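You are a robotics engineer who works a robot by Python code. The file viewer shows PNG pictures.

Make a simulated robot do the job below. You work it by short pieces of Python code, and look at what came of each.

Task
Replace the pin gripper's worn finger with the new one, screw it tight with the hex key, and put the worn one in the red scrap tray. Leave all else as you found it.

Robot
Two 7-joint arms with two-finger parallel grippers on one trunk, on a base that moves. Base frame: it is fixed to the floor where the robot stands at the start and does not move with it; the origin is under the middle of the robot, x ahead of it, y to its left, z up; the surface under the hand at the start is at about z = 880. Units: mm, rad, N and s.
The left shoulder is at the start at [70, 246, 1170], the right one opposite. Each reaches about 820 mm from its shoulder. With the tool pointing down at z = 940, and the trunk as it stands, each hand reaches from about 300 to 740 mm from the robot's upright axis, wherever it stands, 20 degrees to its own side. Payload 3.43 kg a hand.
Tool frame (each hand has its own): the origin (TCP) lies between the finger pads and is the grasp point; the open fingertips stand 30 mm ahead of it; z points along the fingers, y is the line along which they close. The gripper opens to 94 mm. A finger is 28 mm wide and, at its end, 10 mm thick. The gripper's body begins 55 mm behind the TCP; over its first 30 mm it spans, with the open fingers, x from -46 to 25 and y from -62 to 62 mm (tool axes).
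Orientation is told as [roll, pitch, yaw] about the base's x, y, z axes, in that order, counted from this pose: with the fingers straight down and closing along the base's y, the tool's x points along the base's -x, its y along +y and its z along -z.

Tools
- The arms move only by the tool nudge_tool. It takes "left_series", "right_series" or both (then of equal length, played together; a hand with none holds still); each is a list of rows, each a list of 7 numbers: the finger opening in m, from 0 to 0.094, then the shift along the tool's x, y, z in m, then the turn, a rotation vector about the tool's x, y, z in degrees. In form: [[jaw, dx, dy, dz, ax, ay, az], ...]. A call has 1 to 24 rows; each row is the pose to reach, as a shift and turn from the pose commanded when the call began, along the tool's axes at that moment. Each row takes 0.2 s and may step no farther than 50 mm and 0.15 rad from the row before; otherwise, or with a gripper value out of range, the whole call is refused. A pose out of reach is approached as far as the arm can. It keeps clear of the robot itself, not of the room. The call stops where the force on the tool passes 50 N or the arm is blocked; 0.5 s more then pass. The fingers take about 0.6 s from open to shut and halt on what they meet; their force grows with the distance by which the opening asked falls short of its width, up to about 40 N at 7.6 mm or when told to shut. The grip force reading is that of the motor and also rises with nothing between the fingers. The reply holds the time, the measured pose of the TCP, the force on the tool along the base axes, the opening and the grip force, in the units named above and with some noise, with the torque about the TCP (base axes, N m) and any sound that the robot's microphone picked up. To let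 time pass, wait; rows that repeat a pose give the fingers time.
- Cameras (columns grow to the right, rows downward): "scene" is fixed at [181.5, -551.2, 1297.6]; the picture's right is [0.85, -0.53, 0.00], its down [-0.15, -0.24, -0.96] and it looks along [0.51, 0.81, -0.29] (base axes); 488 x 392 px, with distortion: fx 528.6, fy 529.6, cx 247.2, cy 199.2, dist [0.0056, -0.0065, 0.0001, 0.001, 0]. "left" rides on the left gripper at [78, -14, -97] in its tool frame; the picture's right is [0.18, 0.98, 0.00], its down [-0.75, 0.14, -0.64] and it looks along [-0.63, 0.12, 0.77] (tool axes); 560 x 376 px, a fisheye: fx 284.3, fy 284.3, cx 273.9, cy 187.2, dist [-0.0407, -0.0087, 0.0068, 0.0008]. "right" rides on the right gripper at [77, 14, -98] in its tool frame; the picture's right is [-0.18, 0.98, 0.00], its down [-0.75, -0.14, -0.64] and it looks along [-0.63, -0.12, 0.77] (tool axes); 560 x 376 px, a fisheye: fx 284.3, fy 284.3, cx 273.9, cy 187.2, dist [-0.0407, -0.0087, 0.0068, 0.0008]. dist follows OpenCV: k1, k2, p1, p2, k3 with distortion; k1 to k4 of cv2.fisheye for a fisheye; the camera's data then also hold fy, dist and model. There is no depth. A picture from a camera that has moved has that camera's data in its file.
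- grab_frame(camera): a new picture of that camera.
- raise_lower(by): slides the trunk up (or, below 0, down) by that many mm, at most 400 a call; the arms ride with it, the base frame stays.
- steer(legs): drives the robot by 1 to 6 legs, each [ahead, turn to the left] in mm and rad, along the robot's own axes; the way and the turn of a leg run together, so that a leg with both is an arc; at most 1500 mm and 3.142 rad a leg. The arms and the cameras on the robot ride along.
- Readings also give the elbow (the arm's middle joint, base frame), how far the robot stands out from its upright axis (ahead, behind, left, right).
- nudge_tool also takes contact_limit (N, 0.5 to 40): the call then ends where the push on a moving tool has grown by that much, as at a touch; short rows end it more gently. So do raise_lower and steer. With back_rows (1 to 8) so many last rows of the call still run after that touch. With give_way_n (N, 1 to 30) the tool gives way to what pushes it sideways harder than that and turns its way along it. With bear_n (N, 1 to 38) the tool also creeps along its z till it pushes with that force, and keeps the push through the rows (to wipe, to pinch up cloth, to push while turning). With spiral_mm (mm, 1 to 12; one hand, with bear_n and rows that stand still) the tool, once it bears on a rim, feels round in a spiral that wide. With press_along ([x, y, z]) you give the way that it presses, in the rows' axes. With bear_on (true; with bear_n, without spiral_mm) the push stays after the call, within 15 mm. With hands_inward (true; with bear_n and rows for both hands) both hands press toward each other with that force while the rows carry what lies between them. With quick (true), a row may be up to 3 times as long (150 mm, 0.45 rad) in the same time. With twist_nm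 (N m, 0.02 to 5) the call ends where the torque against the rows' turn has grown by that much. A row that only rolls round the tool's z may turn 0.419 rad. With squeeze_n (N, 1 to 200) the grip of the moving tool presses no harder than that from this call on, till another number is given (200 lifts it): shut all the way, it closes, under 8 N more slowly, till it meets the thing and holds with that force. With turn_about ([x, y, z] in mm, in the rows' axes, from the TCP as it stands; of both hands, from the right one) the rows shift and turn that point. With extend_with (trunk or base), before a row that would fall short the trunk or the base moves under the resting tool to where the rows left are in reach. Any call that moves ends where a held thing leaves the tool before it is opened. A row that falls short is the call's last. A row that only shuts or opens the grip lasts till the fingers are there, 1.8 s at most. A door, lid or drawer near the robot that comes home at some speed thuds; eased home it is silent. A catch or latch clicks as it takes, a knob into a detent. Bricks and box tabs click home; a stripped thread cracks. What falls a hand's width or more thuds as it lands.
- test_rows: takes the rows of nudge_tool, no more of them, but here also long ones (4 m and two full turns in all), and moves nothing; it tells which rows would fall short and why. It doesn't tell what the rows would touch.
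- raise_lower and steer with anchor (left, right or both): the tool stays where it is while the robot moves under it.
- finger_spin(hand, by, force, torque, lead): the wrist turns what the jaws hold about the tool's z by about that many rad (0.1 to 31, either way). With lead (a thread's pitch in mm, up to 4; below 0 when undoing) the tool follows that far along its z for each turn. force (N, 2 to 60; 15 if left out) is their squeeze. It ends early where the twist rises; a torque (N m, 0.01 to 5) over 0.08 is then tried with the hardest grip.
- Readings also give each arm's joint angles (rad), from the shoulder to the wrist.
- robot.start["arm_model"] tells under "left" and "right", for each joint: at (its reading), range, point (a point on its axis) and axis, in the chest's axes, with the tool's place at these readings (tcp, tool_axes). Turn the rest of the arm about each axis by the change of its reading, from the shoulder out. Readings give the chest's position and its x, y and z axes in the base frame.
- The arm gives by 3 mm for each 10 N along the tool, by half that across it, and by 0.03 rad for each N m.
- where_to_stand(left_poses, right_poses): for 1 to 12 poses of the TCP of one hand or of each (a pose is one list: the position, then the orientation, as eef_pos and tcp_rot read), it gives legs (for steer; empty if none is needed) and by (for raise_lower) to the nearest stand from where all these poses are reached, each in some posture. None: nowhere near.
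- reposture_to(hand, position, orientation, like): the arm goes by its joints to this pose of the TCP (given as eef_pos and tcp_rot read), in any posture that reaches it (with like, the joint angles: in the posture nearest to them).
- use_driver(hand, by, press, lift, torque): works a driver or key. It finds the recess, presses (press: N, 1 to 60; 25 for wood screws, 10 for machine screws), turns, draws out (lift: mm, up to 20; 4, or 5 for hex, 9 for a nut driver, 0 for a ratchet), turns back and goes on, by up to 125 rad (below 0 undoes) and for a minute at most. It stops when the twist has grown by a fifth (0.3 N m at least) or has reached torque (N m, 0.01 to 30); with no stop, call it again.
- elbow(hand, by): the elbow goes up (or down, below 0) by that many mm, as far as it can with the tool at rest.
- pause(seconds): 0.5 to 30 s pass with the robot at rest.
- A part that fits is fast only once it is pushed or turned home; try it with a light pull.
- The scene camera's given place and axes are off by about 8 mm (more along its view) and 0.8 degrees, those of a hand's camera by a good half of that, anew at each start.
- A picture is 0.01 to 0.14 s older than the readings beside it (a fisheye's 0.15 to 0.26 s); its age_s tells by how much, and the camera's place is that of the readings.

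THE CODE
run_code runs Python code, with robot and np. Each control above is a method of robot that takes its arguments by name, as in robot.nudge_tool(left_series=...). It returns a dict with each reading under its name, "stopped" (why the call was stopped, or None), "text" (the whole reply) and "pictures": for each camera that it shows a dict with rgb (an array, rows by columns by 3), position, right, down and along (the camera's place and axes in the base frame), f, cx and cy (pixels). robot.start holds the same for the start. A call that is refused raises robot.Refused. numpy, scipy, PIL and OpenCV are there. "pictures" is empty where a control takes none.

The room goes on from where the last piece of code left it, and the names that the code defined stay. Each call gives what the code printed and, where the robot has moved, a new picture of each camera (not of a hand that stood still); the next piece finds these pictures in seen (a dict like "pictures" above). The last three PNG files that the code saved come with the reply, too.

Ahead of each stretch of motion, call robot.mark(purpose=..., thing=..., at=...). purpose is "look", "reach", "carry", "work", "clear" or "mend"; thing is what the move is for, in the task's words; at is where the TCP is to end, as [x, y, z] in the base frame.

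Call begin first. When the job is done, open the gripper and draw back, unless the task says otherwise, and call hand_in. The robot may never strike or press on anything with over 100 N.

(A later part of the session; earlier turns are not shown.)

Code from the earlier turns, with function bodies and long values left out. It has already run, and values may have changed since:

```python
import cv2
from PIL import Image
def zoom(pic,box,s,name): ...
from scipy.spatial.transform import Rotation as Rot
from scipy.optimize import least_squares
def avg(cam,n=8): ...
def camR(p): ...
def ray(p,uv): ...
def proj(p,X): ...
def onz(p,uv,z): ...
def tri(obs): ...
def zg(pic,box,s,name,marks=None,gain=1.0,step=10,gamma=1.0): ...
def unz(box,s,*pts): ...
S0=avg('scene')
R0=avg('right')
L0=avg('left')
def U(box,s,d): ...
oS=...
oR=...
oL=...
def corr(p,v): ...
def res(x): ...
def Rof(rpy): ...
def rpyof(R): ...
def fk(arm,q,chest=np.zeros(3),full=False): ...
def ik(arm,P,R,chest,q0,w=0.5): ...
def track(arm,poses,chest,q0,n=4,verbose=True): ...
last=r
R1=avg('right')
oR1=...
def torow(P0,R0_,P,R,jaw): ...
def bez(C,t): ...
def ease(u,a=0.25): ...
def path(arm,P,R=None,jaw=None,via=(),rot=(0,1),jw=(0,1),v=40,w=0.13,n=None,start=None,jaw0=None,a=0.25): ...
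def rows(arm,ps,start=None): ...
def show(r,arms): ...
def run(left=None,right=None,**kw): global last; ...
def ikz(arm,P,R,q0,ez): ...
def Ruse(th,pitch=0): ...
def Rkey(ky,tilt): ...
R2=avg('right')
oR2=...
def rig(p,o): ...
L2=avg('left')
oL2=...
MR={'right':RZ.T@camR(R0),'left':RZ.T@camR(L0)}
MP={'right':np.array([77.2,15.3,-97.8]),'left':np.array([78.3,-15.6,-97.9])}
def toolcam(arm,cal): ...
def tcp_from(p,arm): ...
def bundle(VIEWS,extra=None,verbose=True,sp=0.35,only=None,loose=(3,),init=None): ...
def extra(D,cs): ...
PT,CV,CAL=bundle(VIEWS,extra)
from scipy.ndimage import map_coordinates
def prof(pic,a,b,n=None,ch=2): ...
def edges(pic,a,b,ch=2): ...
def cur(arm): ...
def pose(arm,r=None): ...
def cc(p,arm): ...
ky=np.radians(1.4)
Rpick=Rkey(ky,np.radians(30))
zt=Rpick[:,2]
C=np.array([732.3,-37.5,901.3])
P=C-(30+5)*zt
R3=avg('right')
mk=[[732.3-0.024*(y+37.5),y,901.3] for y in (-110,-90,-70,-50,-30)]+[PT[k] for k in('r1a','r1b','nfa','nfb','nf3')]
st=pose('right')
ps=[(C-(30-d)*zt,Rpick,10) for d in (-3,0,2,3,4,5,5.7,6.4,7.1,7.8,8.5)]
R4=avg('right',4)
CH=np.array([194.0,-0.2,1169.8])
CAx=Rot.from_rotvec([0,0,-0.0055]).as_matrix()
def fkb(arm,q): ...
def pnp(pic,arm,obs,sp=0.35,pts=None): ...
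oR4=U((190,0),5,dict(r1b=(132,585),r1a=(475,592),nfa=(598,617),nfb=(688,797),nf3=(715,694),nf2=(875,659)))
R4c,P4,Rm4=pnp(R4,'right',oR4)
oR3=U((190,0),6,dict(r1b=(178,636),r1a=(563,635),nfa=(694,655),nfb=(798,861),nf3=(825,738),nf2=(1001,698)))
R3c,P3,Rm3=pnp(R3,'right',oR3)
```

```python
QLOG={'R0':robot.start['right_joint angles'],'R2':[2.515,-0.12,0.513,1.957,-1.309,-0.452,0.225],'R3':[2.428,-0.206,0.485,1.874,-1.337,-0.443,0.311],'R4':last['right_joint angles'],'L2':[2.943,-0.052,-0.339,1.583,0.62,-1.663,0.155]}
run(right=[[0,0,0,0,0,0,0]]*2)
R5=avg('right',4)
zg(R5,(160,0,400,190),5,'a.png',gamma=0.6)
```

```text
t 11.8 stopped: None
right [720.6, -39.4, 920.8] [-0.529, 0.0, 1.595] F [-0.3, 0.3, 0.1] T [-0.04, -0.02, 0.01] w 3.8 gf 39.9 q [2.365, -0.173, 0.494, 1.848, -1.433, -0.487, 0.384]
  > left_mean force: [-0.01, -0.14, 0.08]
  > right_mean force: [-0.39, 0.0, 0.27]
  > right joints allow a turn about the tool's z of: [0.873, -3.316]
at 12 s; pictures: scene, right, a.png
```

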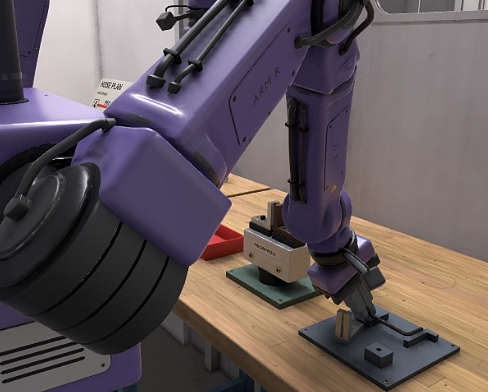

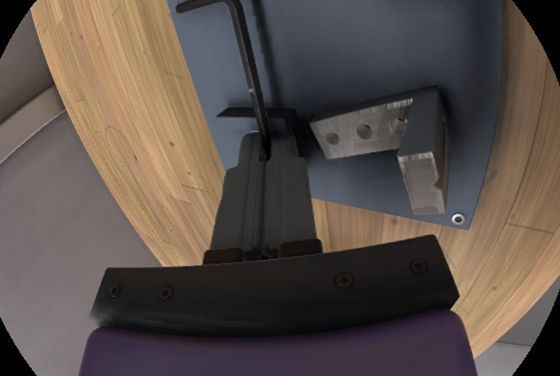

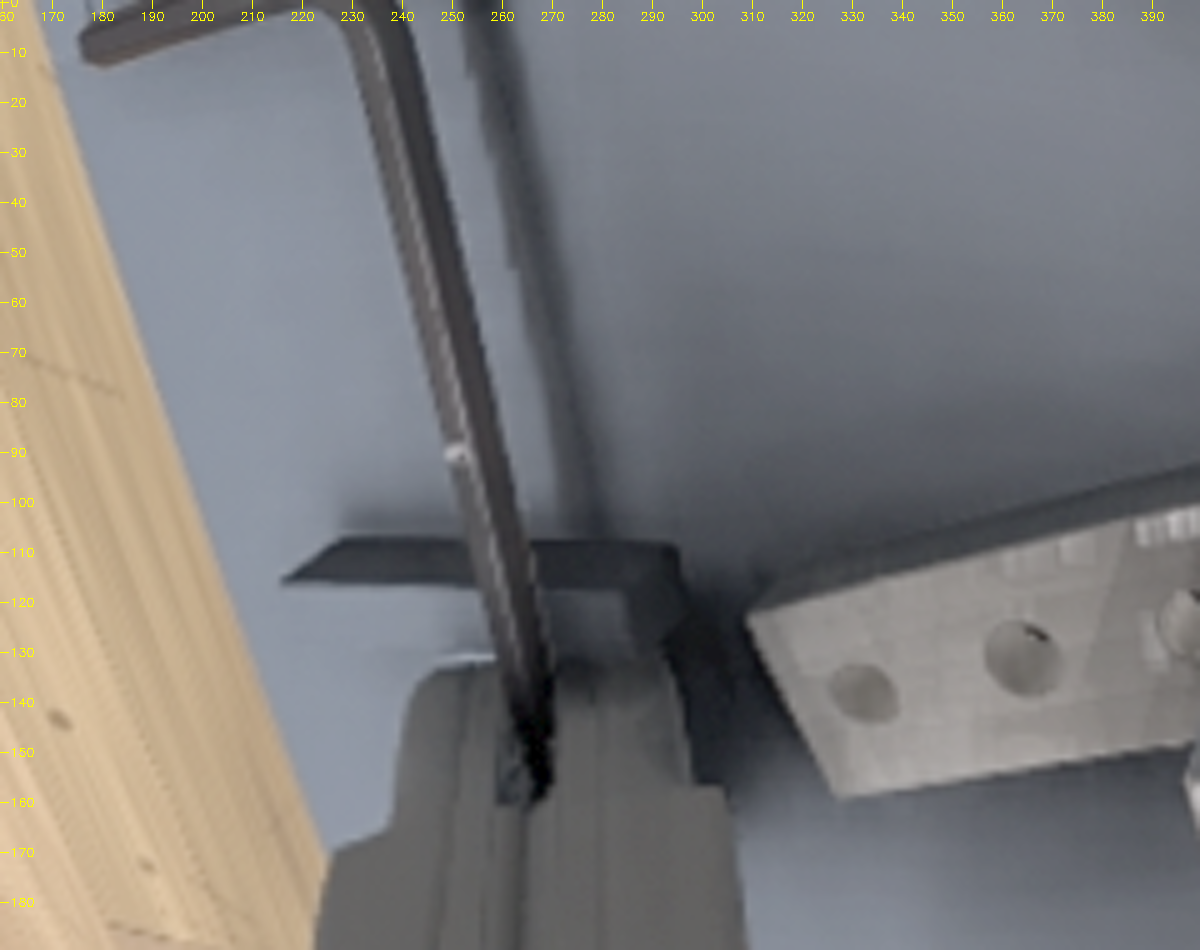

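```python
def fkcam(pic,arm,q):
    P,R=fkb(arm,q);p=dict(pic);p['position']=P+R@MP[arm];p['right'],p['down'],p['along']=(R@MR[arm]).T;return p
def pose(arm,r=None): return fkb(arm,(r or last)[arm+'_joint angles'])
def shot(arm,n=6): return fkcam(avg(arm,n),arm,last[arm+'_joint angles'])
oR3.update(U((190,0),6,dict()))
VIEWS=[('scene',S0,oS),('right',R0,oR),('left',L0,oL),('right',R1,oR1),('left',fkcam(L2,'left',QLOG['L2']),oL2),('right',fkcam(R2,'right',QLOG['R2']),oR2),('right',fkcam(R3,'right',QLOG['R3']),oR3),('right',fkcam(R4,'right',QLOG['R4']),oR4)]
P2,Rm2=fkb('right',QLOG['R2'])
PT,CV,CAL=bundle(VIEWS,extra,loose=(1,2,3))
Sc=CV[0]
Pk,Rk=pose('right');QPICK=last['right_joint angles']
print('kshort in tool',Rk.T@(PT['kshort']-Pk),'ktip',Rk.T@(PT['ktip']-Pk))
```

```text
35.2037433708218 
 [[  2.25  -0.73 -17.04   0.19   0.53  -0.28]
 [  0.74  -3.06  -0.36   0.02  -0.01   0.14]
 [ -0.2    6.63   2.72  -0.01   0.06  -0.19]] [ 1.41 -0.19 -0.01] [0.5  0.35 0.09]
0 scene rms 0.17 [ 0. -0. -0.  0.  0. -0.] []
1 right rms 0.12 [-0.03  0.07  0.53  0.23 -0.04 -0.16] []
2 left rms 0.20 [ 1.53 -0.04  0.33  0.15 -0.17 -0.12] []
3 right rms 0.17 [-1.18 -2.15 -2.46  0.03 -0.01 -0.09] []
4 left rms 0.14 [-0.   -0.04  0.06  0.01  0.01 -0.  ] []
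5 right rms 0.22 [-0.52 -0.08  0.37 -0.02 -0.02 -0.01] []
6 right rms 0.17 [ 0.61 -0.03 -0.48  0.01  0.02 -0.  ] []
7 right rms 0.22 [0.04 0.07 0.13 0.   0.   0.03] []
  finger right 94 1 [ 0.12 -0.63]
  finger right 94 -1 [ 0.02 -0.8 ]
  finger right 14.3 -1 [0.03 0.32]
  finger right 14.3 1 [-0.19  1.19]
  finger left 94.1 -1 [-0.13  0.19]
  finger left 94.1 1 [ 0.12 -0.05]
G1 [645.61 217.49 892.68] +- [0.93 0.91 1.02]
G2 [739.26 222.51 892.68] +- [1.02 0.95 1.03]
G3 [747.3   79.67 892.69] +- [0.87 0.92 1.03]
G4 [653.59  74.14 892.68] +- [0.78 0.91 1.02]
K1 [633.98 -18.18 889.27] +- [0.69 0.91 0.97]
K2 [777.05 -10.24 889.28] +- [0.85 0.91 0.97]
K3 [ 786.32 -163.21  889.28] +- [1.04 0.97 0.98]
K4 [ 643.01 -171.73  889.25] +- [0.93 1.05 0.98]
bl [668.54 187.69 929.52] +- [1.61 2.56 1.94]
br [672.81 106.77 930.2 ] +- [0.91 1.06 1.14]
gs [ 693.57  186.69 1000.59] +- [0.78 0.81 1.04]
hole [ 667.87 -133.26  906.19] +- [0.94 1.01 1.14]
kshort [ 766.98 -123.88  903.48] +- [0.96 0.87 1.1 ]
ktip [731.3  -31.83 902.27] +- [0.83 0.92 1.12]
nf1 [670.91 -67.76 897.6 ] +- [0.91 1.18 0.99]
nf2 [685.7  -61.65 897.61] +- [0.65 0.85 1.  ]
nf3 [700.3  -55.69 897.65] +- [0.68 0.85 0.99]
nfa [711.17 -61.89 897.61] +- [0.7  0.84 0.99]
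nfb [703.83 -43.43 897.53] +- [0.68 0.87 0.99]
r1a [722.48 -63.32 898.71] +- [0.74 0.85 0.99]
r1b [765.89 -60.47 898.71] +- [0.9  0.86 0.99]
r3a [ 771.01 -145.27  898.69] +- [1.05 1.03 1.  ]
w1 [697.83 125.83 995.78] +- [1.   1.28 0.93]
w3 [699.38  94.72 995.79] +- [0.72 0.87 0.92]
ws [ 698.56  110.15 1000.68] +- [0.93 1.33 1.21]
kshort in tool [ 84.45 -28.16  38.73] ktip [-8.35  1.4  22.52]
at 12 s; pictures: none, as the robot has not moved
```

```python
tc=toolcam('right',CAL['right'])
def onplane(p,uv,ax,val):
    d=ray(p,uv);return p['position']+d*(val-p['position'][ax])/d[ax]
for xx in (13.5,15,17):
    print(xx,[onplane(tc,u,0,xx) for u in unz((150,0),5,(385,832),(325,860),(297,990),(792,780),(838,785),(878,990),(642,805),(665,790))])
zg(R2,(185,120,345,275),6,'a.png',gamma=0.5)
Pm,Rm=fkb('right',QLOG['R2'])
print('upright',tri([(CV[0],unz((215,190),8,(567,111))[0]),(CV[1],unz((435,75),9,(808,873))[0]),(CV[4],unz((15,5),7,(572,527))[0])]))
print([onz(CV[4],u,1036.5) for u in unz((15,5),7,(572,527),(566,419),(612,414),(616,526),(640,415),(690,414),(697,525),(650,526))])
print([onz(CV[4],u,995.7) for u in unz((15,5),7,(792,350),(1027,340),(1030,448),(795,455),(836,400),(986,396),(487,381),(492,465))])
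zg(S0,(320,110,450,240),7,'b.png',gamma=0.5)
```

```text
13.5 [array([ 13.5 , -17.07,   3.7 ]), array([ 13.5 , -22.21,   0.96]), array([ 13.5 , -21.64, -15.98]), array([13.5 , 18.27,  1.83]), array([13.5 , 21.93,  0.12]), array([ 13.5 ,  21.7 , -24.92]), array([13.5 ,  5.63,  1.48]), array([13.5 ,  7.61,  3.18])]
15 [array([ 15.  , -16.31,   1.43]), array([ 15.  , -21.33,  -1.24]), array([ 15.  , -20.77, -17.8 ]), array([15.  , 18.23, -0.4 ]), array([15.  , 21.81, -2.06]), array([ 15.  ,  21.58, -26.53]), array([15.  ,  5.88, -0.73]), array([15.  ,  7.82,  0.93])]
17 [array([ 17.  , -15.3 ,  -1.59]), array([ 17.  , -20.16,  -4.18]), array([ 17.  , -19.62, -20.22]), array([17.  , 18.18, -3.36]), array([17.  , 21.65, -4.97]), array([ 17.  ,  21.43, -28.69]), array([17.  ,  6.21, -3.68]), array([17.  ,  8.08, -2.07])]
upright (array([ 706.  ,  135.78, 1036.26]), [array([-0.3, -0.3]), array([-0.4,  0.2]), array([ 0.2, -0.2])])
[array([ 706.23,  135.66, 1036.5 ]), array([ 685.84,  135.69, 1036.5 ]), array([ 685.11,  145.9 , 1036.5 ]), array([ 705.99,  145.59, 1036.5 ]), array([ 685.38,  151.92, 1036.5 ]), array([ 685.29,  162.41, 1036.5 ]), array([ 705.58,  163.08, 1036.5 ]), array([ 705.92,  153.04, 1036.5 ])]
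[array([685.2 , 161.55, 995.7 ]), array([682.39, 209.85, 995.7 ]), array([703.12, 211.33, 995.7 ]), array([706.27, 162.15, 995.7 ]), array([695.06, 171.17, 995.7 ]), array([693.44, 202.23, 995.7 ]), array([689.89,  87.5 , 995.7 ]), array([708.15,  87.54, 995.7 ])]
at 12 s; pictures: a.png, b.png
```

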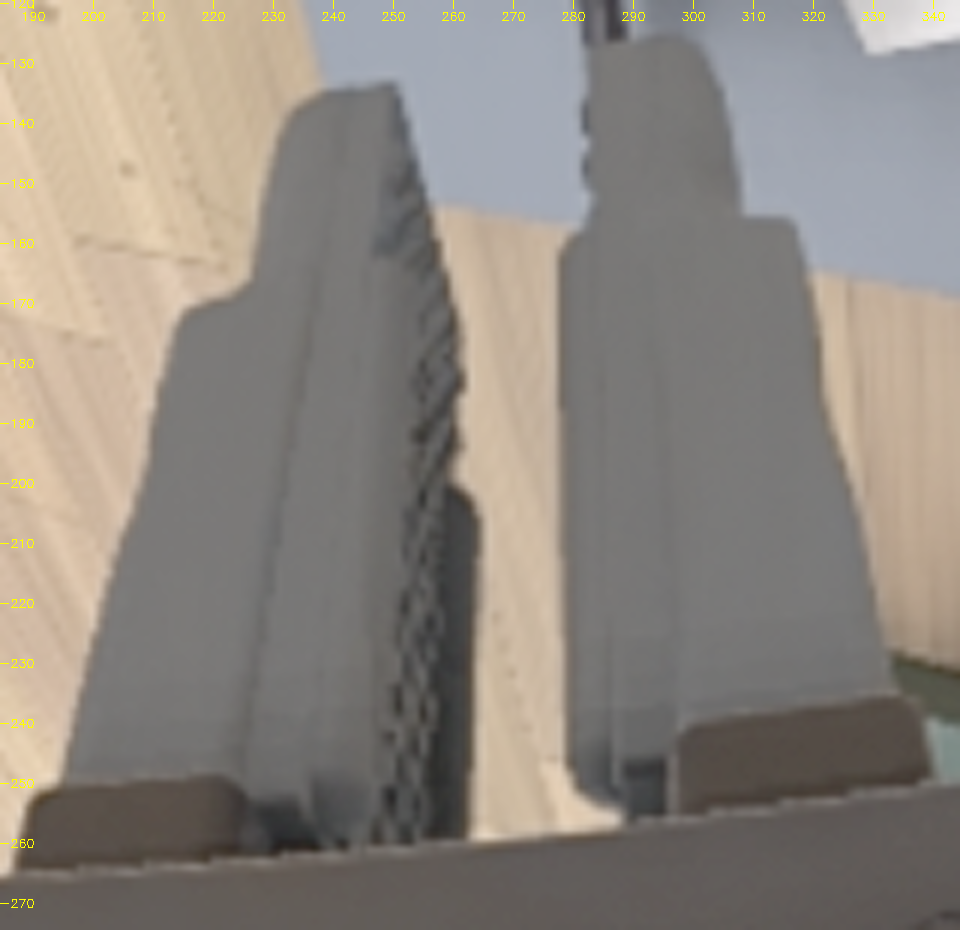

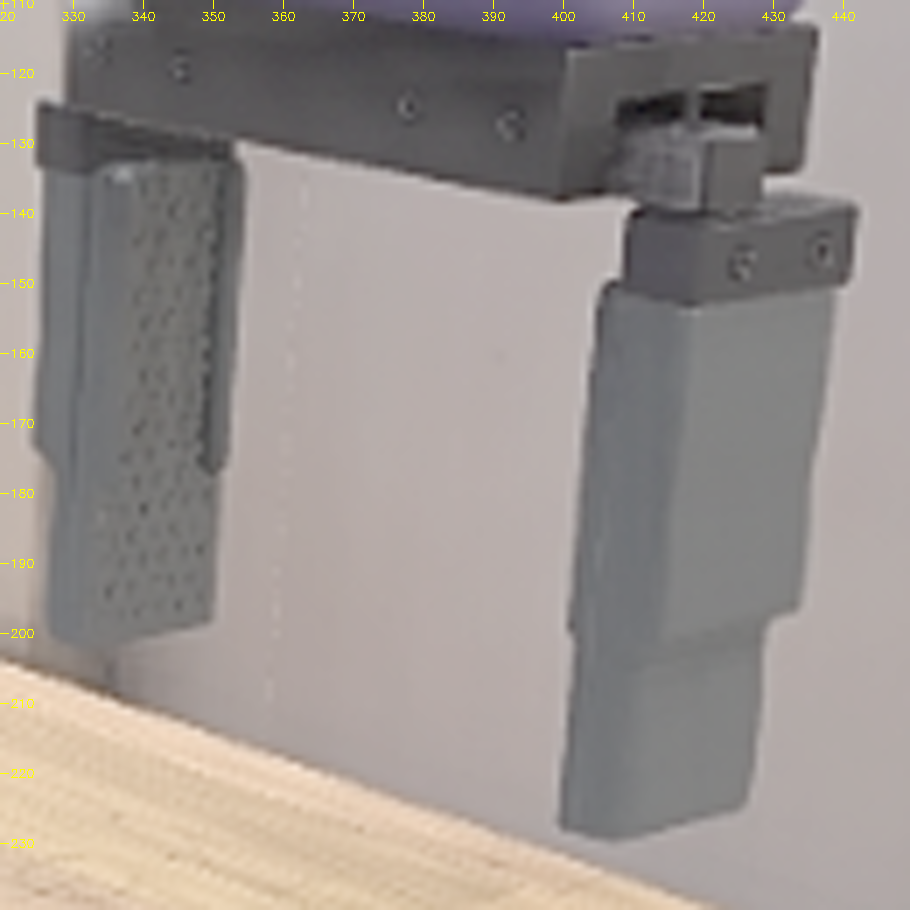

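```python
UY=np.radians(3.1);RU=Rot.from_rotvec([0,0,UY]).as_matrix()
SCR=np.array([698.6,110.3,1001.7])
def box(c,h,yaw): return (np.array(c,float),np.array(h,float),Rot.from_rotvec([0,0,yaw]).as_matrix())
def ub(c,h): return box(np.r_[(SCR+RU@np.array([c[0],c[1],0]))[:2],c[2]],h,UY)
OBS={'body':ub([0,38,930],[27,66,48],),'jaws':ub([0,38,985],[13,64,11]),'upr':ub([0,38,1016],[10.5,13,20.6]),
     'plate':box([710,-90,880],[81,86,9.5],UY),'table':box([900,0,860],[410,700,23],0),
     'nfu':box([658,-73,913],[6,11,25],0.39),'nff':box([682,-63,893],[30,11,5],0.39),'block':box([668,-133,897],[13,16,9.5],UY),'tray':box([685,380,897],[53,73,16],UY)}
def sdist(X,b):
    d=np.abs((X-b[0])@b[2])-b[1];return np.linalg.norm(np.maximum(d,0),axis=1)+np.minimum(d.max(1),0)
def grid(xs,ys,zs): return np.array([[x,y,z] for x in xs for y in ys for z in zs],float)
def handpts(arm,jaw):
    j=max(jaw,4)/2
    return {'tip':grid([-13,0,13],[-j-10,-j,j,j+10],[30,20,10,1]),'fing':grid([-14,0,14],[-j-14.5,-j,j,j+14.5],[1,-15,-35,-55]),
     'body':np.r_[grid([-25,0,25],np.linspace(-62,62,7),[-55,-75,-105]),grid([-46],np.linspace(-30,30,3),[-60,-85,-105]),grid([-40,0,40],[-40,0,40],[-135,-170,-220])],
     'cam':MP[arm]+grid([-15,5,28],[-20,0,20],[-28,-5,15])}
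KEYP=np.array([[x,0.3,23.5] for x in np.linspace(-8,84,12)]+[[84.3,0.3-0.866*s,23.5+.5*s] for s in (8,16,24,33)])
def clear(arm,ps,held=None,skip=()):
    out={}
    for i,(P,R,j) in enumerate(ps):
        H=handpts(arm,j)
        if held is not None: H['held']=held
        for k,v in H.items():
            X=P+v@R.T
            for o,b in OBS.items():
                if o in skip: continue
                d=sdist(X,b).min()
                if k not in out or d<out[k][0]: out[k]=(round(float(d),1),o,i)
    return out
TIP=np.array([84.3,-28.0,40.0]);PIT=np.radians(30)
th=np.radians(30);R=Ruse(th,PIT);hz=np.array([np.cos(th),np.sin(th),0])
Pt=SCR+np.array([0,0,22])+14*R[:,0]*np.array([1,1,0])-14*hz-R@TIP
Pk,Rk=pose('right')
ps=path('right',Pt,R,jaw=0,via=[Pk+[-5,0,110],[Pt[0],Pt[1]-40,1120]],rot=(0.08,0.97),w=0.145)
print(len(ps),Pt,clear('right',ps[1:],KEYP))
for p in ps[::2]: print(np.round(p[0]),np.round(p[0]+p[1]@TIP))
print(robot.test_rows(right_series=rows('right',ps[:24]))['text'])
_=track('right',[p[:2] for p in ps[2::3]],CH,last['right_joint angles'],n=2)
```

```text
29 [ 703.75   32.1  1067.95] {'tip': (5.1, 'plate', 0), 'fing': (19.4, 'nff', 0), 'body': (9.4, 'nfu', 0), 'cam': (46.7, 'nfu', 0), 'held': (16.6, 'plate', 0)}
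[721. -40. 923.] [ 767. -124.  903.]
[721. -40. 932.] [ 767. -124.  912.]
[720. -40. 948.] [ 766. -123.  928.]
[718. -38. 972.] [ 750. -123.  936.]
[717. -35. 998.] [ 728. -115.  944.]
[ 714.  -30. 1022.] [708. -99. 953.]
[ 712.  -24. 1043.] [689. -75. 963.]
[ 710.  -17. 1060.] [675. -45. 974.]
[ 708.   -9. 1073.] [665. -12. 985.]
[ 706.   -0. 1081.] [661.  23. 998.]
[ 705.    9. 1083.] [ 662.   57. 1010.]
[ 704.   19. 1080.] [ 669.   87. 1021.]
[ 704.   26. 1075.] [ 676.  106. 1027.]
[ 704.   31. 1070.] [ 679.  114. 1026.]
[ 704.   32. 1068.] [ 679.  115. 1024.]
every row is in reach
   [721. -40. 932.] [ 2.39 -0.15  0.5   1.86 -1.4  -0.5   0.36] err 0.0 max 0.0 elbow [ 477. -189. 1359.]
   [719. -39. 959.] [ 2.43 -0.07  0.55  1.88 -1.28 -0.53  0.31] err 0.0 max 0.0 elbow [ 471. -211. 1372.]
   [717. -35. 998.] [ 2.48  0.08  0.59  1.91 -1.1  -0.51  0.43] err 0.0 max 0.0 elbow [ 460. -253. 1384.]
   [ 713.  -27. 1033.] [ 2.55  0.16  0.6   1.95 -0.96 -0.41  0.62] err 0.0 max 0.0 elbow [ 445. -277. 1396.]
   [ 710.  -17. 1060.] [ 2.64  0.16  0.56  2.   -0.83 -0.23  0.85] err 0.0 max 0.0 elbow [ 425. -277. 1410.]
   [ 707.   -5. 1077.] [ 2.74  0.07  0.51  2.06 -0.66  0.01  1.05] err 0.0 max 0.0 elbow [ 402. -253. 1426.]
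   [ 705.    9. 1083.] [ 2.8  -0.06  0.49  2.11 -0.41  0.25  1.21] err 0.0 max 0.0 elbow [ 385. -216. 1433.]
   [ 704.   23. 1078.] [ 2.82 -0.18  0.51  2.14 -0.15  0.44  1.35] err 0.0 max 0.0 elbow [ 379. -181. 1429.]
   [ 704.   31. 1070.] [ 2.8  -0.23  0.54  2.13 -0.04  0.52  1.4 ] err 0.0 max 0.0 elbow [ 380. -164. 1424.]
at 12 s; pictures: scene
```

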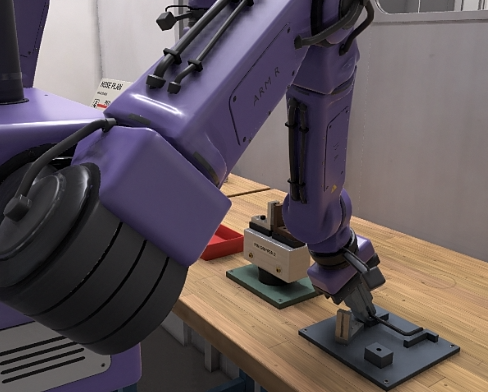

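```python
ps=path('right',Pt,R,jaw=0,via=[Pk+[-5,0,120],[Pt[0],Pt[1]-40,1120]],rot=(0.07,1.0),n=24,a=0.14)
print(max(Rot.from_matrix(b[1]@a_[1].T).magnitude() for a_,b in zip(ps,ps[1:])),clear('right',ps[1:],KEYP))
robot.mark(purpose='carry',thing='hex key',at=[float(v) for v in SCR-R@TIP])
run(right=rows('right',ps))
print(Pt,pose('right')[0],last['right_elbow'])
R6=shot('right',16);S6=avg('scene')
R6c=cc(R6,'right');Pm,Rm=pose('right')
zg(R6,(100,0,280,130),7,'a.png',gamma=0.6,marks=proj(R6c,[SCR,Pm+Rm@TIP,PT['w1'],PT['w3']]))
zg(S6,(230,150,350,260),8,'b.png',gamma=0.6)
```

```text
0.14542683813013735 {'tip': (11.2, 'plate', 0), 'fing': (25.5, 'nff', 0), 'body': (13.7, 'nfu', 0), 'cam': (52.3, 'nfu', 0), 'held': (20.7, 'upr', 22)}
t 17.2 stopped: None
right [703.0, 30.6, 1066.7] [1.044, 0.003, -1.044] F [0.0, -0.4, 0.2] T [-0.02, 0.02, 0.03] w 3.8 gf 40.2 q [2.756, -0.183, 0.562, 2.124, 0.038, 0.531, 1.26]
  > right joints allow a turn about the tool's z of: [4.887, -0.349]
[ 703.75   32.1  1067.95] [ 703.85   32.05 1066.88] [392.2, -178.1, 1420.1]
at 17 s; pictures: scene, right, a.png, b.png
```

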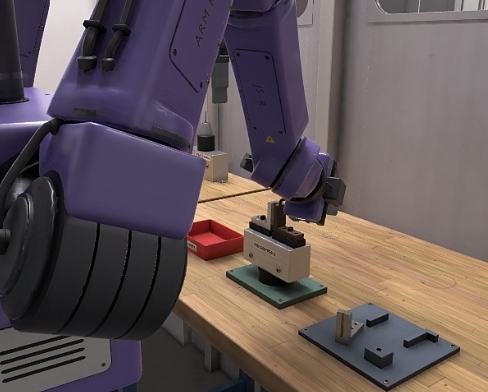

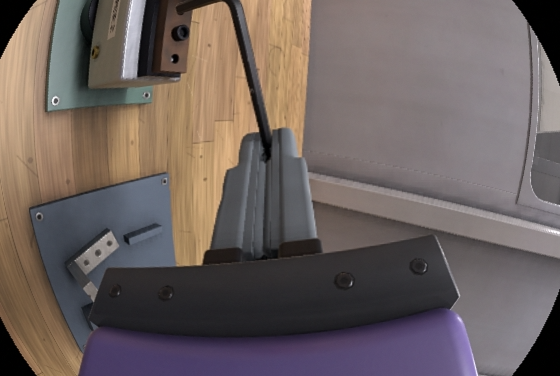

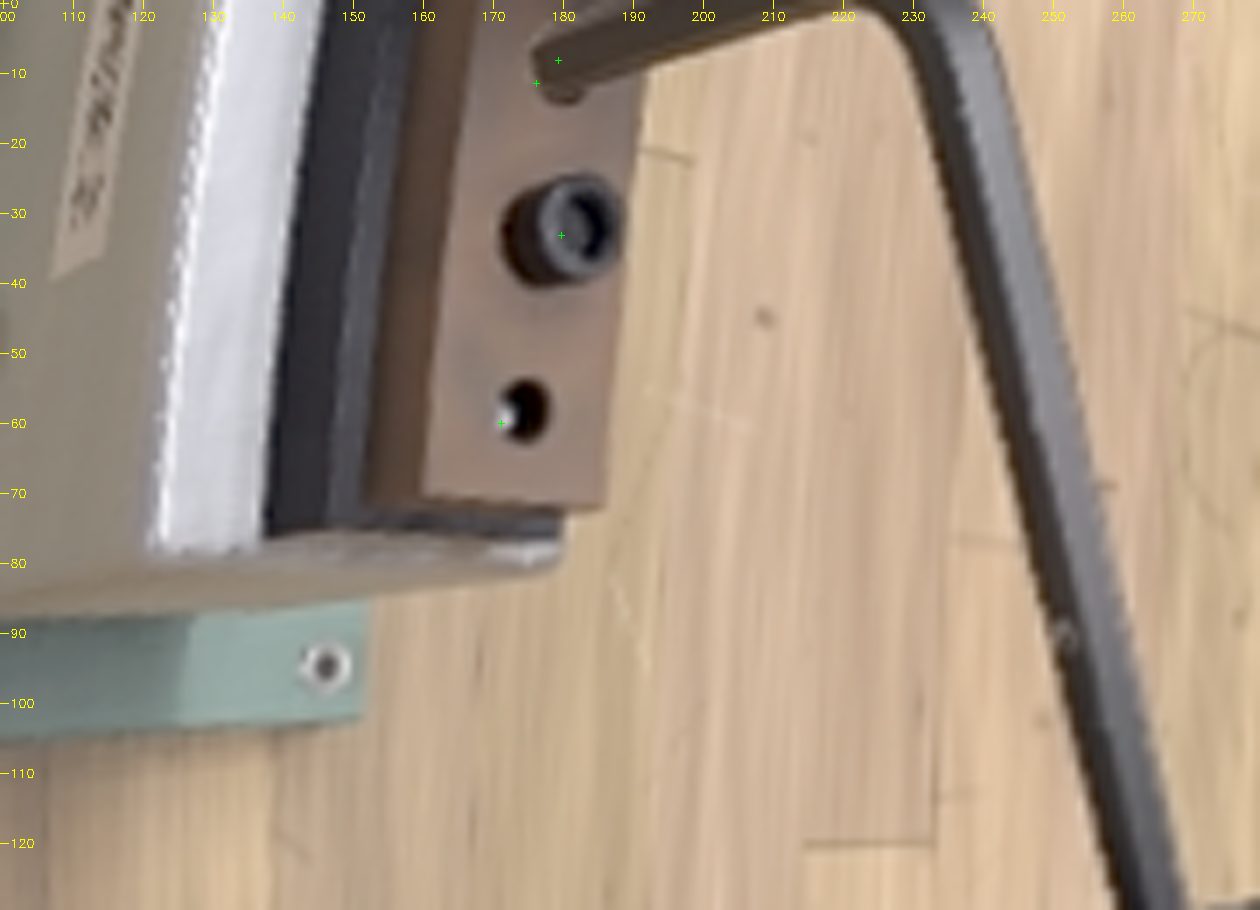

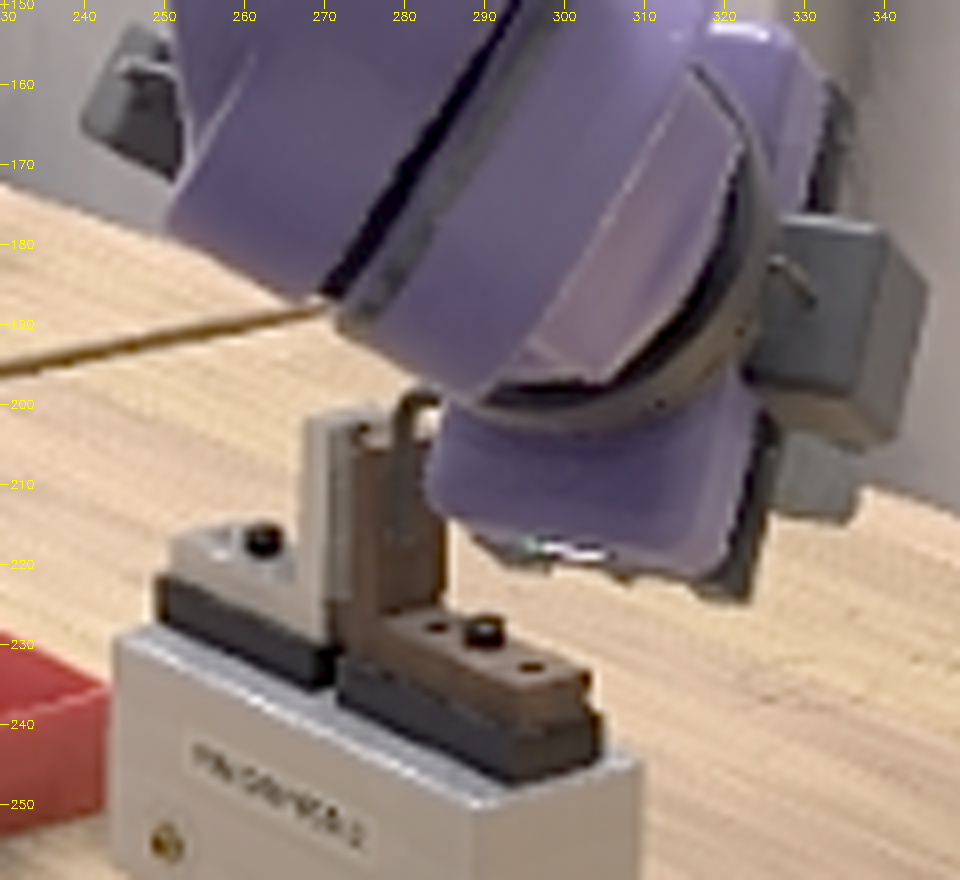

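```python
def avgf(cam,n):
    return np.mean([robot.grab_frame(camera=cam)['pictures'][cam]['rgb'].astype(float) for i in range(n)],0)
def rect(c,img,cen,half,s,name=None,gain=1,gamma=0.6,marks=None):
    g=(np.arange(int(2*half*s))+.5)/s-half
    X=np.stack([cen[0]+g[None,:]+0*g[:,None],cen[1]-g[:,None]+0*g[None,:],cen[2]+0*g[None,:]*g[:,None]],-1)
    u=proj(c,X.reshape(-1,3))
    o=np.stack([map_coordinates(img[...,k].astype(float),[u[:,1],u[:,0]],order=3,mode='nearest') for k in range(3)],-1).reshape(len(g),len(g),3)
    if name:
        im=np.clip(255*(np.clip(o*gain,0,255)/255)**gamma,0,255).astype(np.uint8).copy()
        for k in range(-int(half),int(half)+1):
            p=int((k+half)*s);L=14 if k%5==0 else 6
            cv2.line(im,(p,0),(p,L),(255,255,0),1);cv2.line(im,(0,p),(L,p),(255,255,0),1)
        if marks is not None:
            for m in marks: cv2.drawMarker(im,(int((m[0]-cen[0]+half)*s),int((half-m[1]+cen[1])*s)),(0,255,0),cv2.MARKER_CROSS,9,1)
        Image.fromarray(im).save(name)
    return o
I6=avgf('right',24)
rect(R6c,I6,SCR,10,40,'a.png',gain=2,gamma=0.8)
zg({'rgb':I6},(160,0,200,45),22,'b.png',gamma=0.7,gain=1.8,step=5)
zg(R6,(20,80,190,300),5,'c.png',gamma=0.7)
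```

```text
at 17 s; pictures: a.png, b.png, c.png
```

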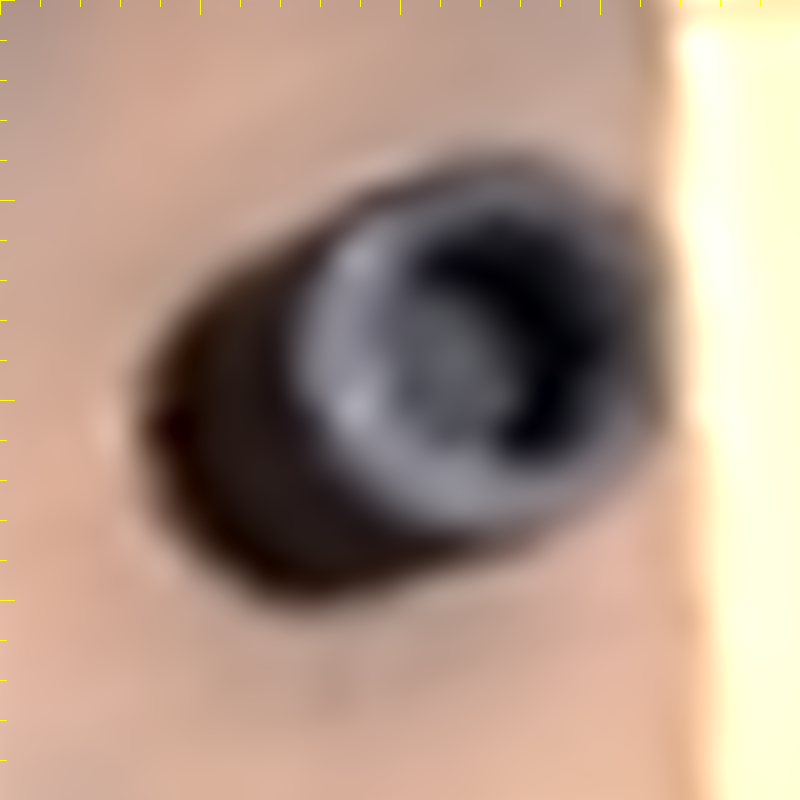

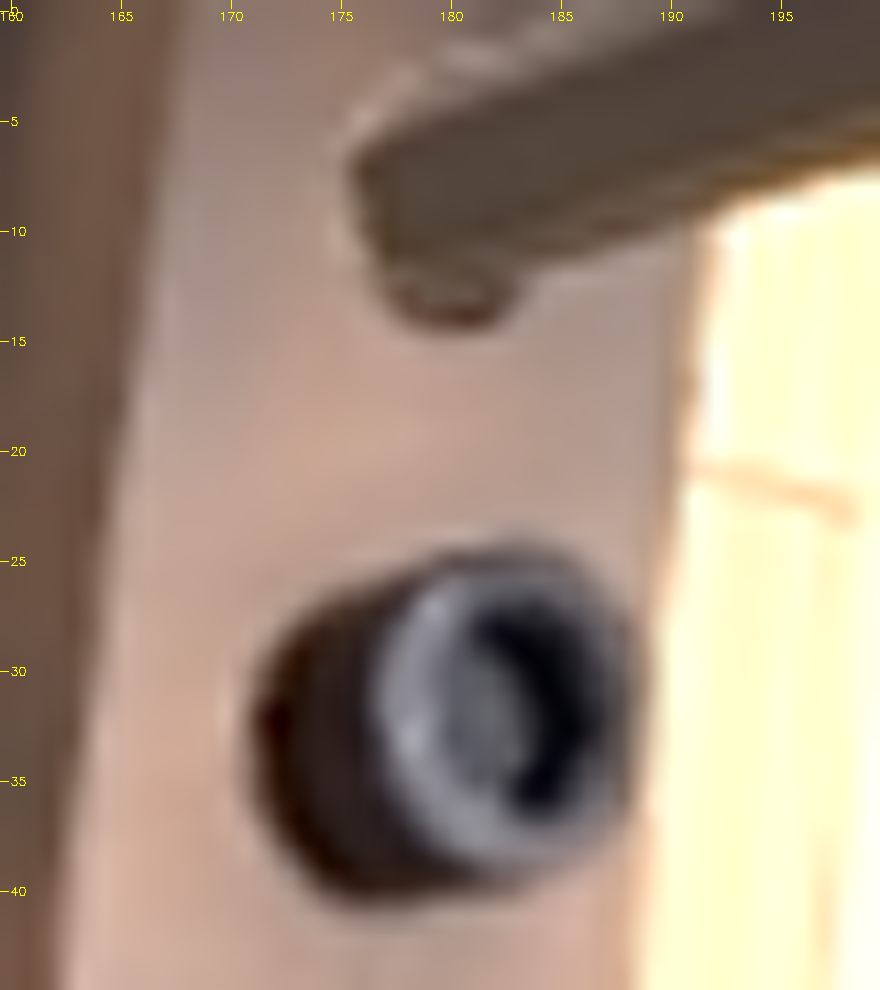

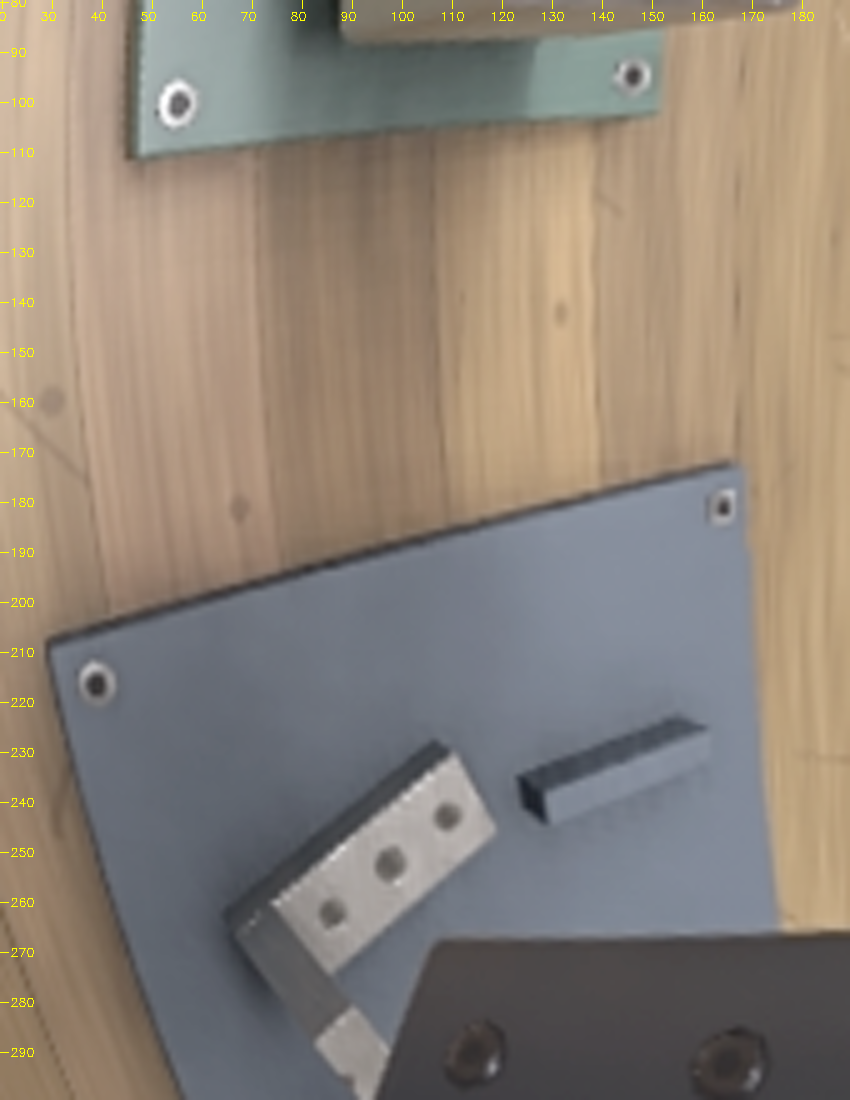

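```python
oR6={**U((20,80),5,dict(G4=(178,103),G3=(633,75),K1=(97,685),K2=(723,507),nf1=(332,914),nf2=(390,864),nf3=(447,816),nfa=(497,829),nfb=(455,752),r1a=(548,825))),
     **U((100,0),7,dict(w3=(521,411))),**U((160,0),22,dict(ws=(510,712)))}
VIEWS.append(('right',R6,oR6))
PT,CV,CAL=bundle(VIEWS,extra,loose=(1,2,3),only=('ws','w1','w3','gs','nf2','hole','K1'))
Sc=CV[0];R6b=CV[-1]
from scipy.ndimage import gaussian_filter
def fit_socket(c,img,cen,angs=range(0,60,5),rad=4.2,ss=6,verbose=True):
    u0=proj(c,cen);h=14;x0,y0=int(u0[0])-h,max(int(u0[1])-h,0);n=2*h+1
    g=(np.arange(n*ss)+.5)/ss-.5
    uu,vv=np.meshgrid(x0+g,y0+g);D=ray(c,np.c_[uu.ravel(),vv.ravel()])
    sl=D[:,:2]/-D[:,2:3];Xt=c['position'][:2]+sl*(c['position'][2]-cen[2])
    I=img[y0:y0+n,x0:x0+n].mean(2)
    uu,vv=np.meshgrid(x0+np.arange(n),y0+np.arange(n));Xp=onz(c,np.c_[uu.ravel(),vv.ravel()],cen[2])[:,:2]
    m=np.linalg.norm(Xp-cen[:2],axis=1)<rad
    sg=lambda v:np.clip(.5+v/0.12,0,1)
    def basis(p,ang):
        cx,cy,af,dep,bl=p;N=np.array([[np.cos(ang+k*np.pi/3),np.sin(ang+k*np.pi/3)] for k in range(6)])
        X=Xt-[cx,cy];ins=sg(af/2-(X@N.T).max(1));Xf=X+sl*dep;fl=sg(af/2-(Xf@N.T).max(1))*ins
        ring=1-ins;r=np.linalg.norm(X,axis=1);out=sg(r-4.75)
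        B=[ring*(1-out),ring*(1-out)*X[:,0]/4,ring*(1-out)*X[:,1]/4,fl,ins-fl,out,out*X[:,0]/4,out*X[:,1]/4]
        return np.array([gaussian_filter(b.reshape(n*ss,n*ss),abs(bl)*ss).reshape(n,ss,n,ss).mean((1,3)).ravel()[m] for b in B]).T
    def f(p,ang):
        A=basis(p,ang);y=I.ravel()[m];return A@np.linalg.lstsq(A,y,rcond=None)[0]-y
    out=[];p=[cen[0],cen[1],5.5,2.5,0.5]
    for a in angs:
        s=least_squares(f,p,args=(np.radians(a),),diff_step=None,x_scale=[1,1,1,1,.3],max_nfev=12,jac=lambda p,ang:np.array([(f(p+d,ang)-f(p-d,ang))/0.06 for d in 0.03*np.eye(5)]).T)
        p=s.x;out.append((np.sqrt(np.mean(s.fun**2)),a,s.x))
        if verbose: print(a,'%.2f'%out[-1][0],s.x)
    return min(out,key=lambda o:o[0])
cen=onz(R6b,oR6['ws'],PT['ws'][2]);print(cen)
print(fit_socket(R6b,I6,cen))
```

```text
43.876528222475265 
 [[  2.34  -0.34 -17.26   0.27   0.53  -0.23]
 [  0.99  -1.86  -0.34   0.28  -0.05  -0.06]
 [ -0.35   7.14   2.65  -0.03   0.06  -0.13]] [ 1.26  0.36 -0.07] [ 0.02  0.42 -0.05]
0 scene rms 0.18 [ 0. -0. -0.  0.  0. -0.] []
1 right rms 0.15 [0.   0.05 0.18 0.07 0.01 0.07] []
2 left rms 0.22 [ 1.86  0.45  0.06  0.15 -0.15 -0.12] []
3 right rms 0.20 [-1.22 -2.16 -2.71 -0.08 -0.01  0.17] []
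4 left rms 0.16 [ 0.01  0.08  0.06 -0.    0.01  0.01] []
5 right rms 0.23 [-0.56  0.03  0.55 -0.02 -0.05  0.03] []
6 right rms 0.18 [ 0.49 -0.04 -0.45  0.01  0.02  0.  ] []
7 right rms 0.22 [-0.1   0.02  0.14  0.01 -0.01  0.03] []
8 right rms 0.15 [-0.45  0.2  -0.15  0.01 -0.01 -0.12] []
  finger right 94 1 [ 0.22 -0.44]
  finger right 94 -1 [ 0.18 -1.16]
  finger right 14.3 -1 [0.07 0.2 ]
  finger right 14.3 1 [0.04 1.13]
  finger left 94.1 -1 [-0.1   0.25]
  finger left 94.1 1 [ 0.08 -0.2 ]
K1 [634.17 -17.71 889.45] +- [0.64 0.56 0.84]
gs [ 693.95  187.06 1001.44] +- [0.75 0.65 0.91]
hole [ 667.99 -132.83  906.41] +- [0.9  0.75 1.05]
nf2 [685.7  -61.26 897.9 ] +- [0.61 0.52 0.84]
w1 [698.37 126.36 996.45] +- [0.96 1.11 0.8 ]
w3 [699.72  94.98 996.45] +- [0.67 0.5  0.78]
ws [ 699.24  110.51 1001.66] +- [0.8  0.62 0.94]
[ 699.41  110.54 1001.66]
0 4.57 [699.68 110.63   5.9    3.43   0.61]
5 4.48 [699.68 110.64   5.88   3.45   0.61]
10 4.29 [699.69 110.67   5.9    3.47   0.61]
15 4.05 [699.68 110.69   5.9    3.49   0.6 ]
20 3.78 [699.67 110.7    5.91   3.48   0.6 ]
25 3.63 [699.65 110.7    5.88   3.42   0.59]
30 3.65 [699.63 110.69   5.87   3.4    0.59]
35 3.84 [699.63 110.68   5.87   3.38   0.61]
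40 4.11 [699.63 110.66   5.92   3.4    0.63]
45 4.36 [699.63 110.66   5.84   3.33   0.61]
50 4.53 [699.65 110.64   5.88   3.39   0.62]
55 4.58 [699.66 110.63   5.9    3.41   0.62]
(np.float64(3.6341930500772475), 25, array([699.65, 110.7 ,   5.88,   3.42,   0.59]))
at 17 s; pictures: none, as the robot has not moved
```

```python
tc=toolcam('right',CAL['right'])
SD=np.array([0,-np.cos(PIT),np.sin(PIT)]);ND=np.array([0,np.sin(PIT),np.cos(PIT)]);XD=np.array([1.,0,0])
def hexv(T,back=0,af=5.0):
    return np.array([T-SD*back+af/np.sqrt(3)*(np.cos(a)*XD+np.sin(a)*ND) for a in np.arange(6)*np.pi/3])
def fit_tip(img,T0,box=(168,2,200,19),ss=5):
    x0,y0,x1,y1=box;I=img[y0:y1,x0:x1,2].astype(float)
    def mask(T):
        u=proj(tc,np.r_[hexv(T),hexv(T,12),hexv(T,26)]);hull=cv2.convexHull(((u-[x0,y0]+.5)*ss*16-8).astype(np.int32))
        m=np.zeros(((y1-y0)*ss,(x1-x0)*ss),np.uint8);cv2.fillConvexPoly(m,hull,255,cv2.LINE_AA,4)
        return gaussian_filter(m/255.,0.6*ss).reshape(y1-y0,ss,x1-x0,ss).mean((1,3))
    d=T0-tc['position'];d/=np.linalg.norm(d);e1=np.cross(d,XD);e1/=np.linalg.norm(e1);e2=np.cross(e1,d)
    best=None
    for a in np.arange(-2,2.01,.1):
        for b in np.arange(-1.5,1.51,.1):
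            T=T0+a*e1+b*e2;m=mask(T).ravel();A=np.c_[m,1-m];r=A@np.linalg.lstsq(A,I.ravel(),rcond=None)[0]-I.ravel();c=np.sqrt((r**2).mean())
            if best is None or c<best[0]: best=(c,T)
    return best
c_,TIPf=fit_tip(R5['rgb'],TIP);print(c_,TIPf,proj(tc,TIPf))
zg(R5,(165,0,245,40),14,'a.png',gamma=0.6,marks=proj(tc,np.r_[hexv(TIPf),hexv(TIPf,15),[TIPf]]),step=5)
R6tool=camR(R6b)@camR(tc).T;P6=R6b['position']-R6tool@tc['position']
print('pick-time height of tip',(fkb('right',QPICK)[0]+fkb('right',QPICK)[1]@TIPf))
S6f=avgf('scene',20)
zg({'rgb':S6f},(265,192,300,235),22,'b.png',gamma=0.8,gain=2,marks=proj(Sc,[P6+R6tool@(TIPf-SD*b) for b in (0,10,20,33)]+[PT['ws']]),step=5)
print(P6,pose('right')[0],'short arm dir',R6tool@SD, 'long arm',R6tool[:,0])
```

```text
7.111507457330119 [ 84.   -28.38  39.89] [179.46   8.06]
pick-time height of tip [ 767.75 -123.42  902.59]
[ 703.44   31.88 1066.58] [ 703.85   32.05 1066.88] short arm dir [-0.  0. -1.] long arm [-0.5   0.87  0.  ]
at 17 s; pictures: a.png, b.png
```

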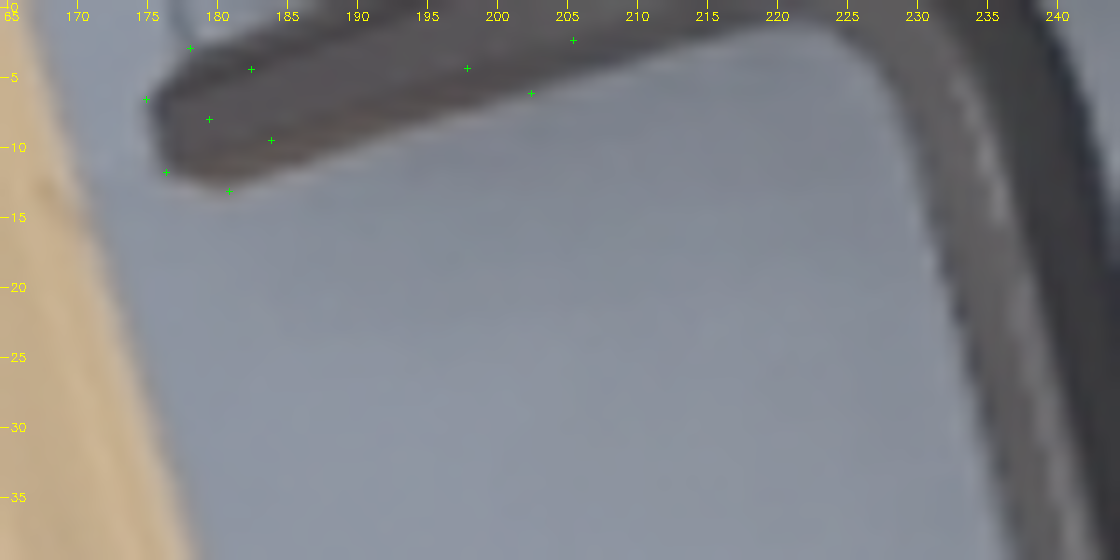

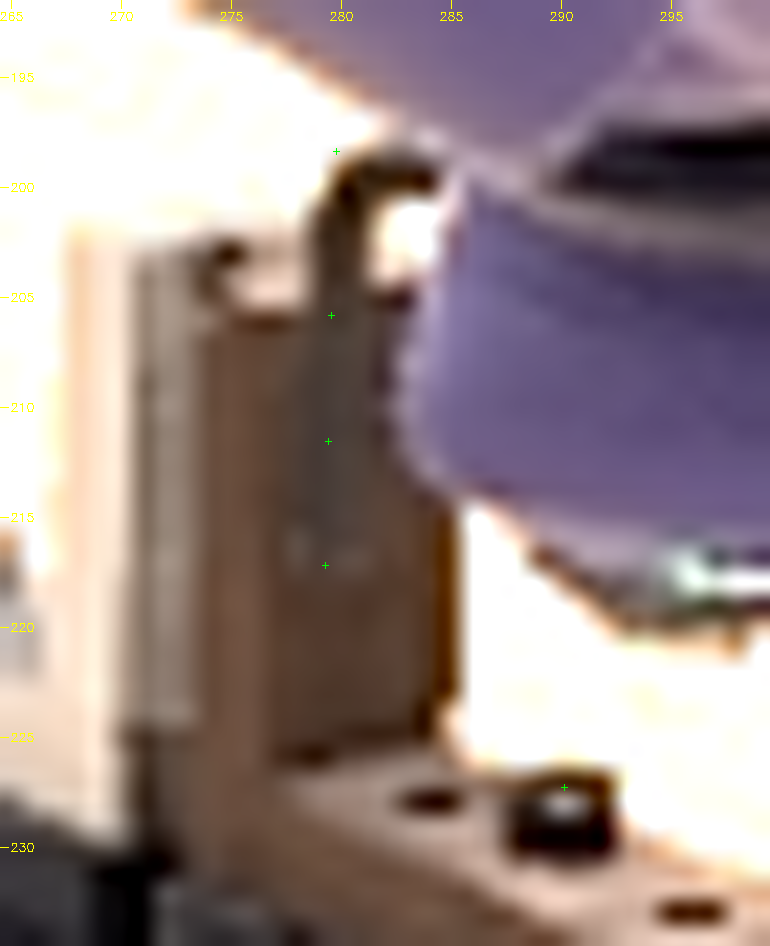

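```python
d=TIPf-tc['position'];d/=np.linalg.norm(d);TIP=TIPf+0.6*d
SOCK=np.array([699.6,110.68,1001.66]);SCR=SOCK.copy()
R=Ruse(np.radians(27),PIT);st=(P6,R6tool)
Pt=SOCK+[0,0,2.2]-R@TIP
ps=path('right',Pt,R,via=[Pt+[0,0,12]],v=8,start=st);print(len(ps))
robot.mark(purpose='work',thing="worn finger's screw",at=[float(v) for v in SOCK-[0,0,3.4]-R@TIP])
run(right=rows('right',ps,st)+rows('right',ps[-1:],st))
R7=shot('right',16);R7c=cc(R7,'right');Pm,Rm=pose('right');print(Pm+Rm@TIP)
def circ(c,r,n=12): return np.array([c+r*np.array([np.cos(a),np.sin(a),0]) for a in np.arange(n)*2*np.pi/n])
zg(R7,(155,0,205,45),20,'a.png',gamma=0.7,gain=1.8,step=5,marks=np.r_[proj(R7c,circ(SOCK,5)),proj(R7c,[PT['w3']]),proj(tc,hexv(TIP))])
zg(R7,(155,0,205,45),20,'b.png',gamma=0.7,gain=1.8,step=5)
```

```text
5
t 18.6 stopped: None
right [718.9, 27.6, 1048.9] [1.044, -0.001, -1.099] F [0.3, -0.8, -0.5] T [-0.02, -0.01, 0.0] w 3.8 gf 39.6 q [2.653, -0.162, 0.559, 2.075, 0.145, 0.586, 1.096]
  > right joints allow a turn about the tool's z of: [4.887, -0.349]
[ 700.13  111.6  1004.43]
at 19 s; pictures: scene, right, a.png, b.png
```

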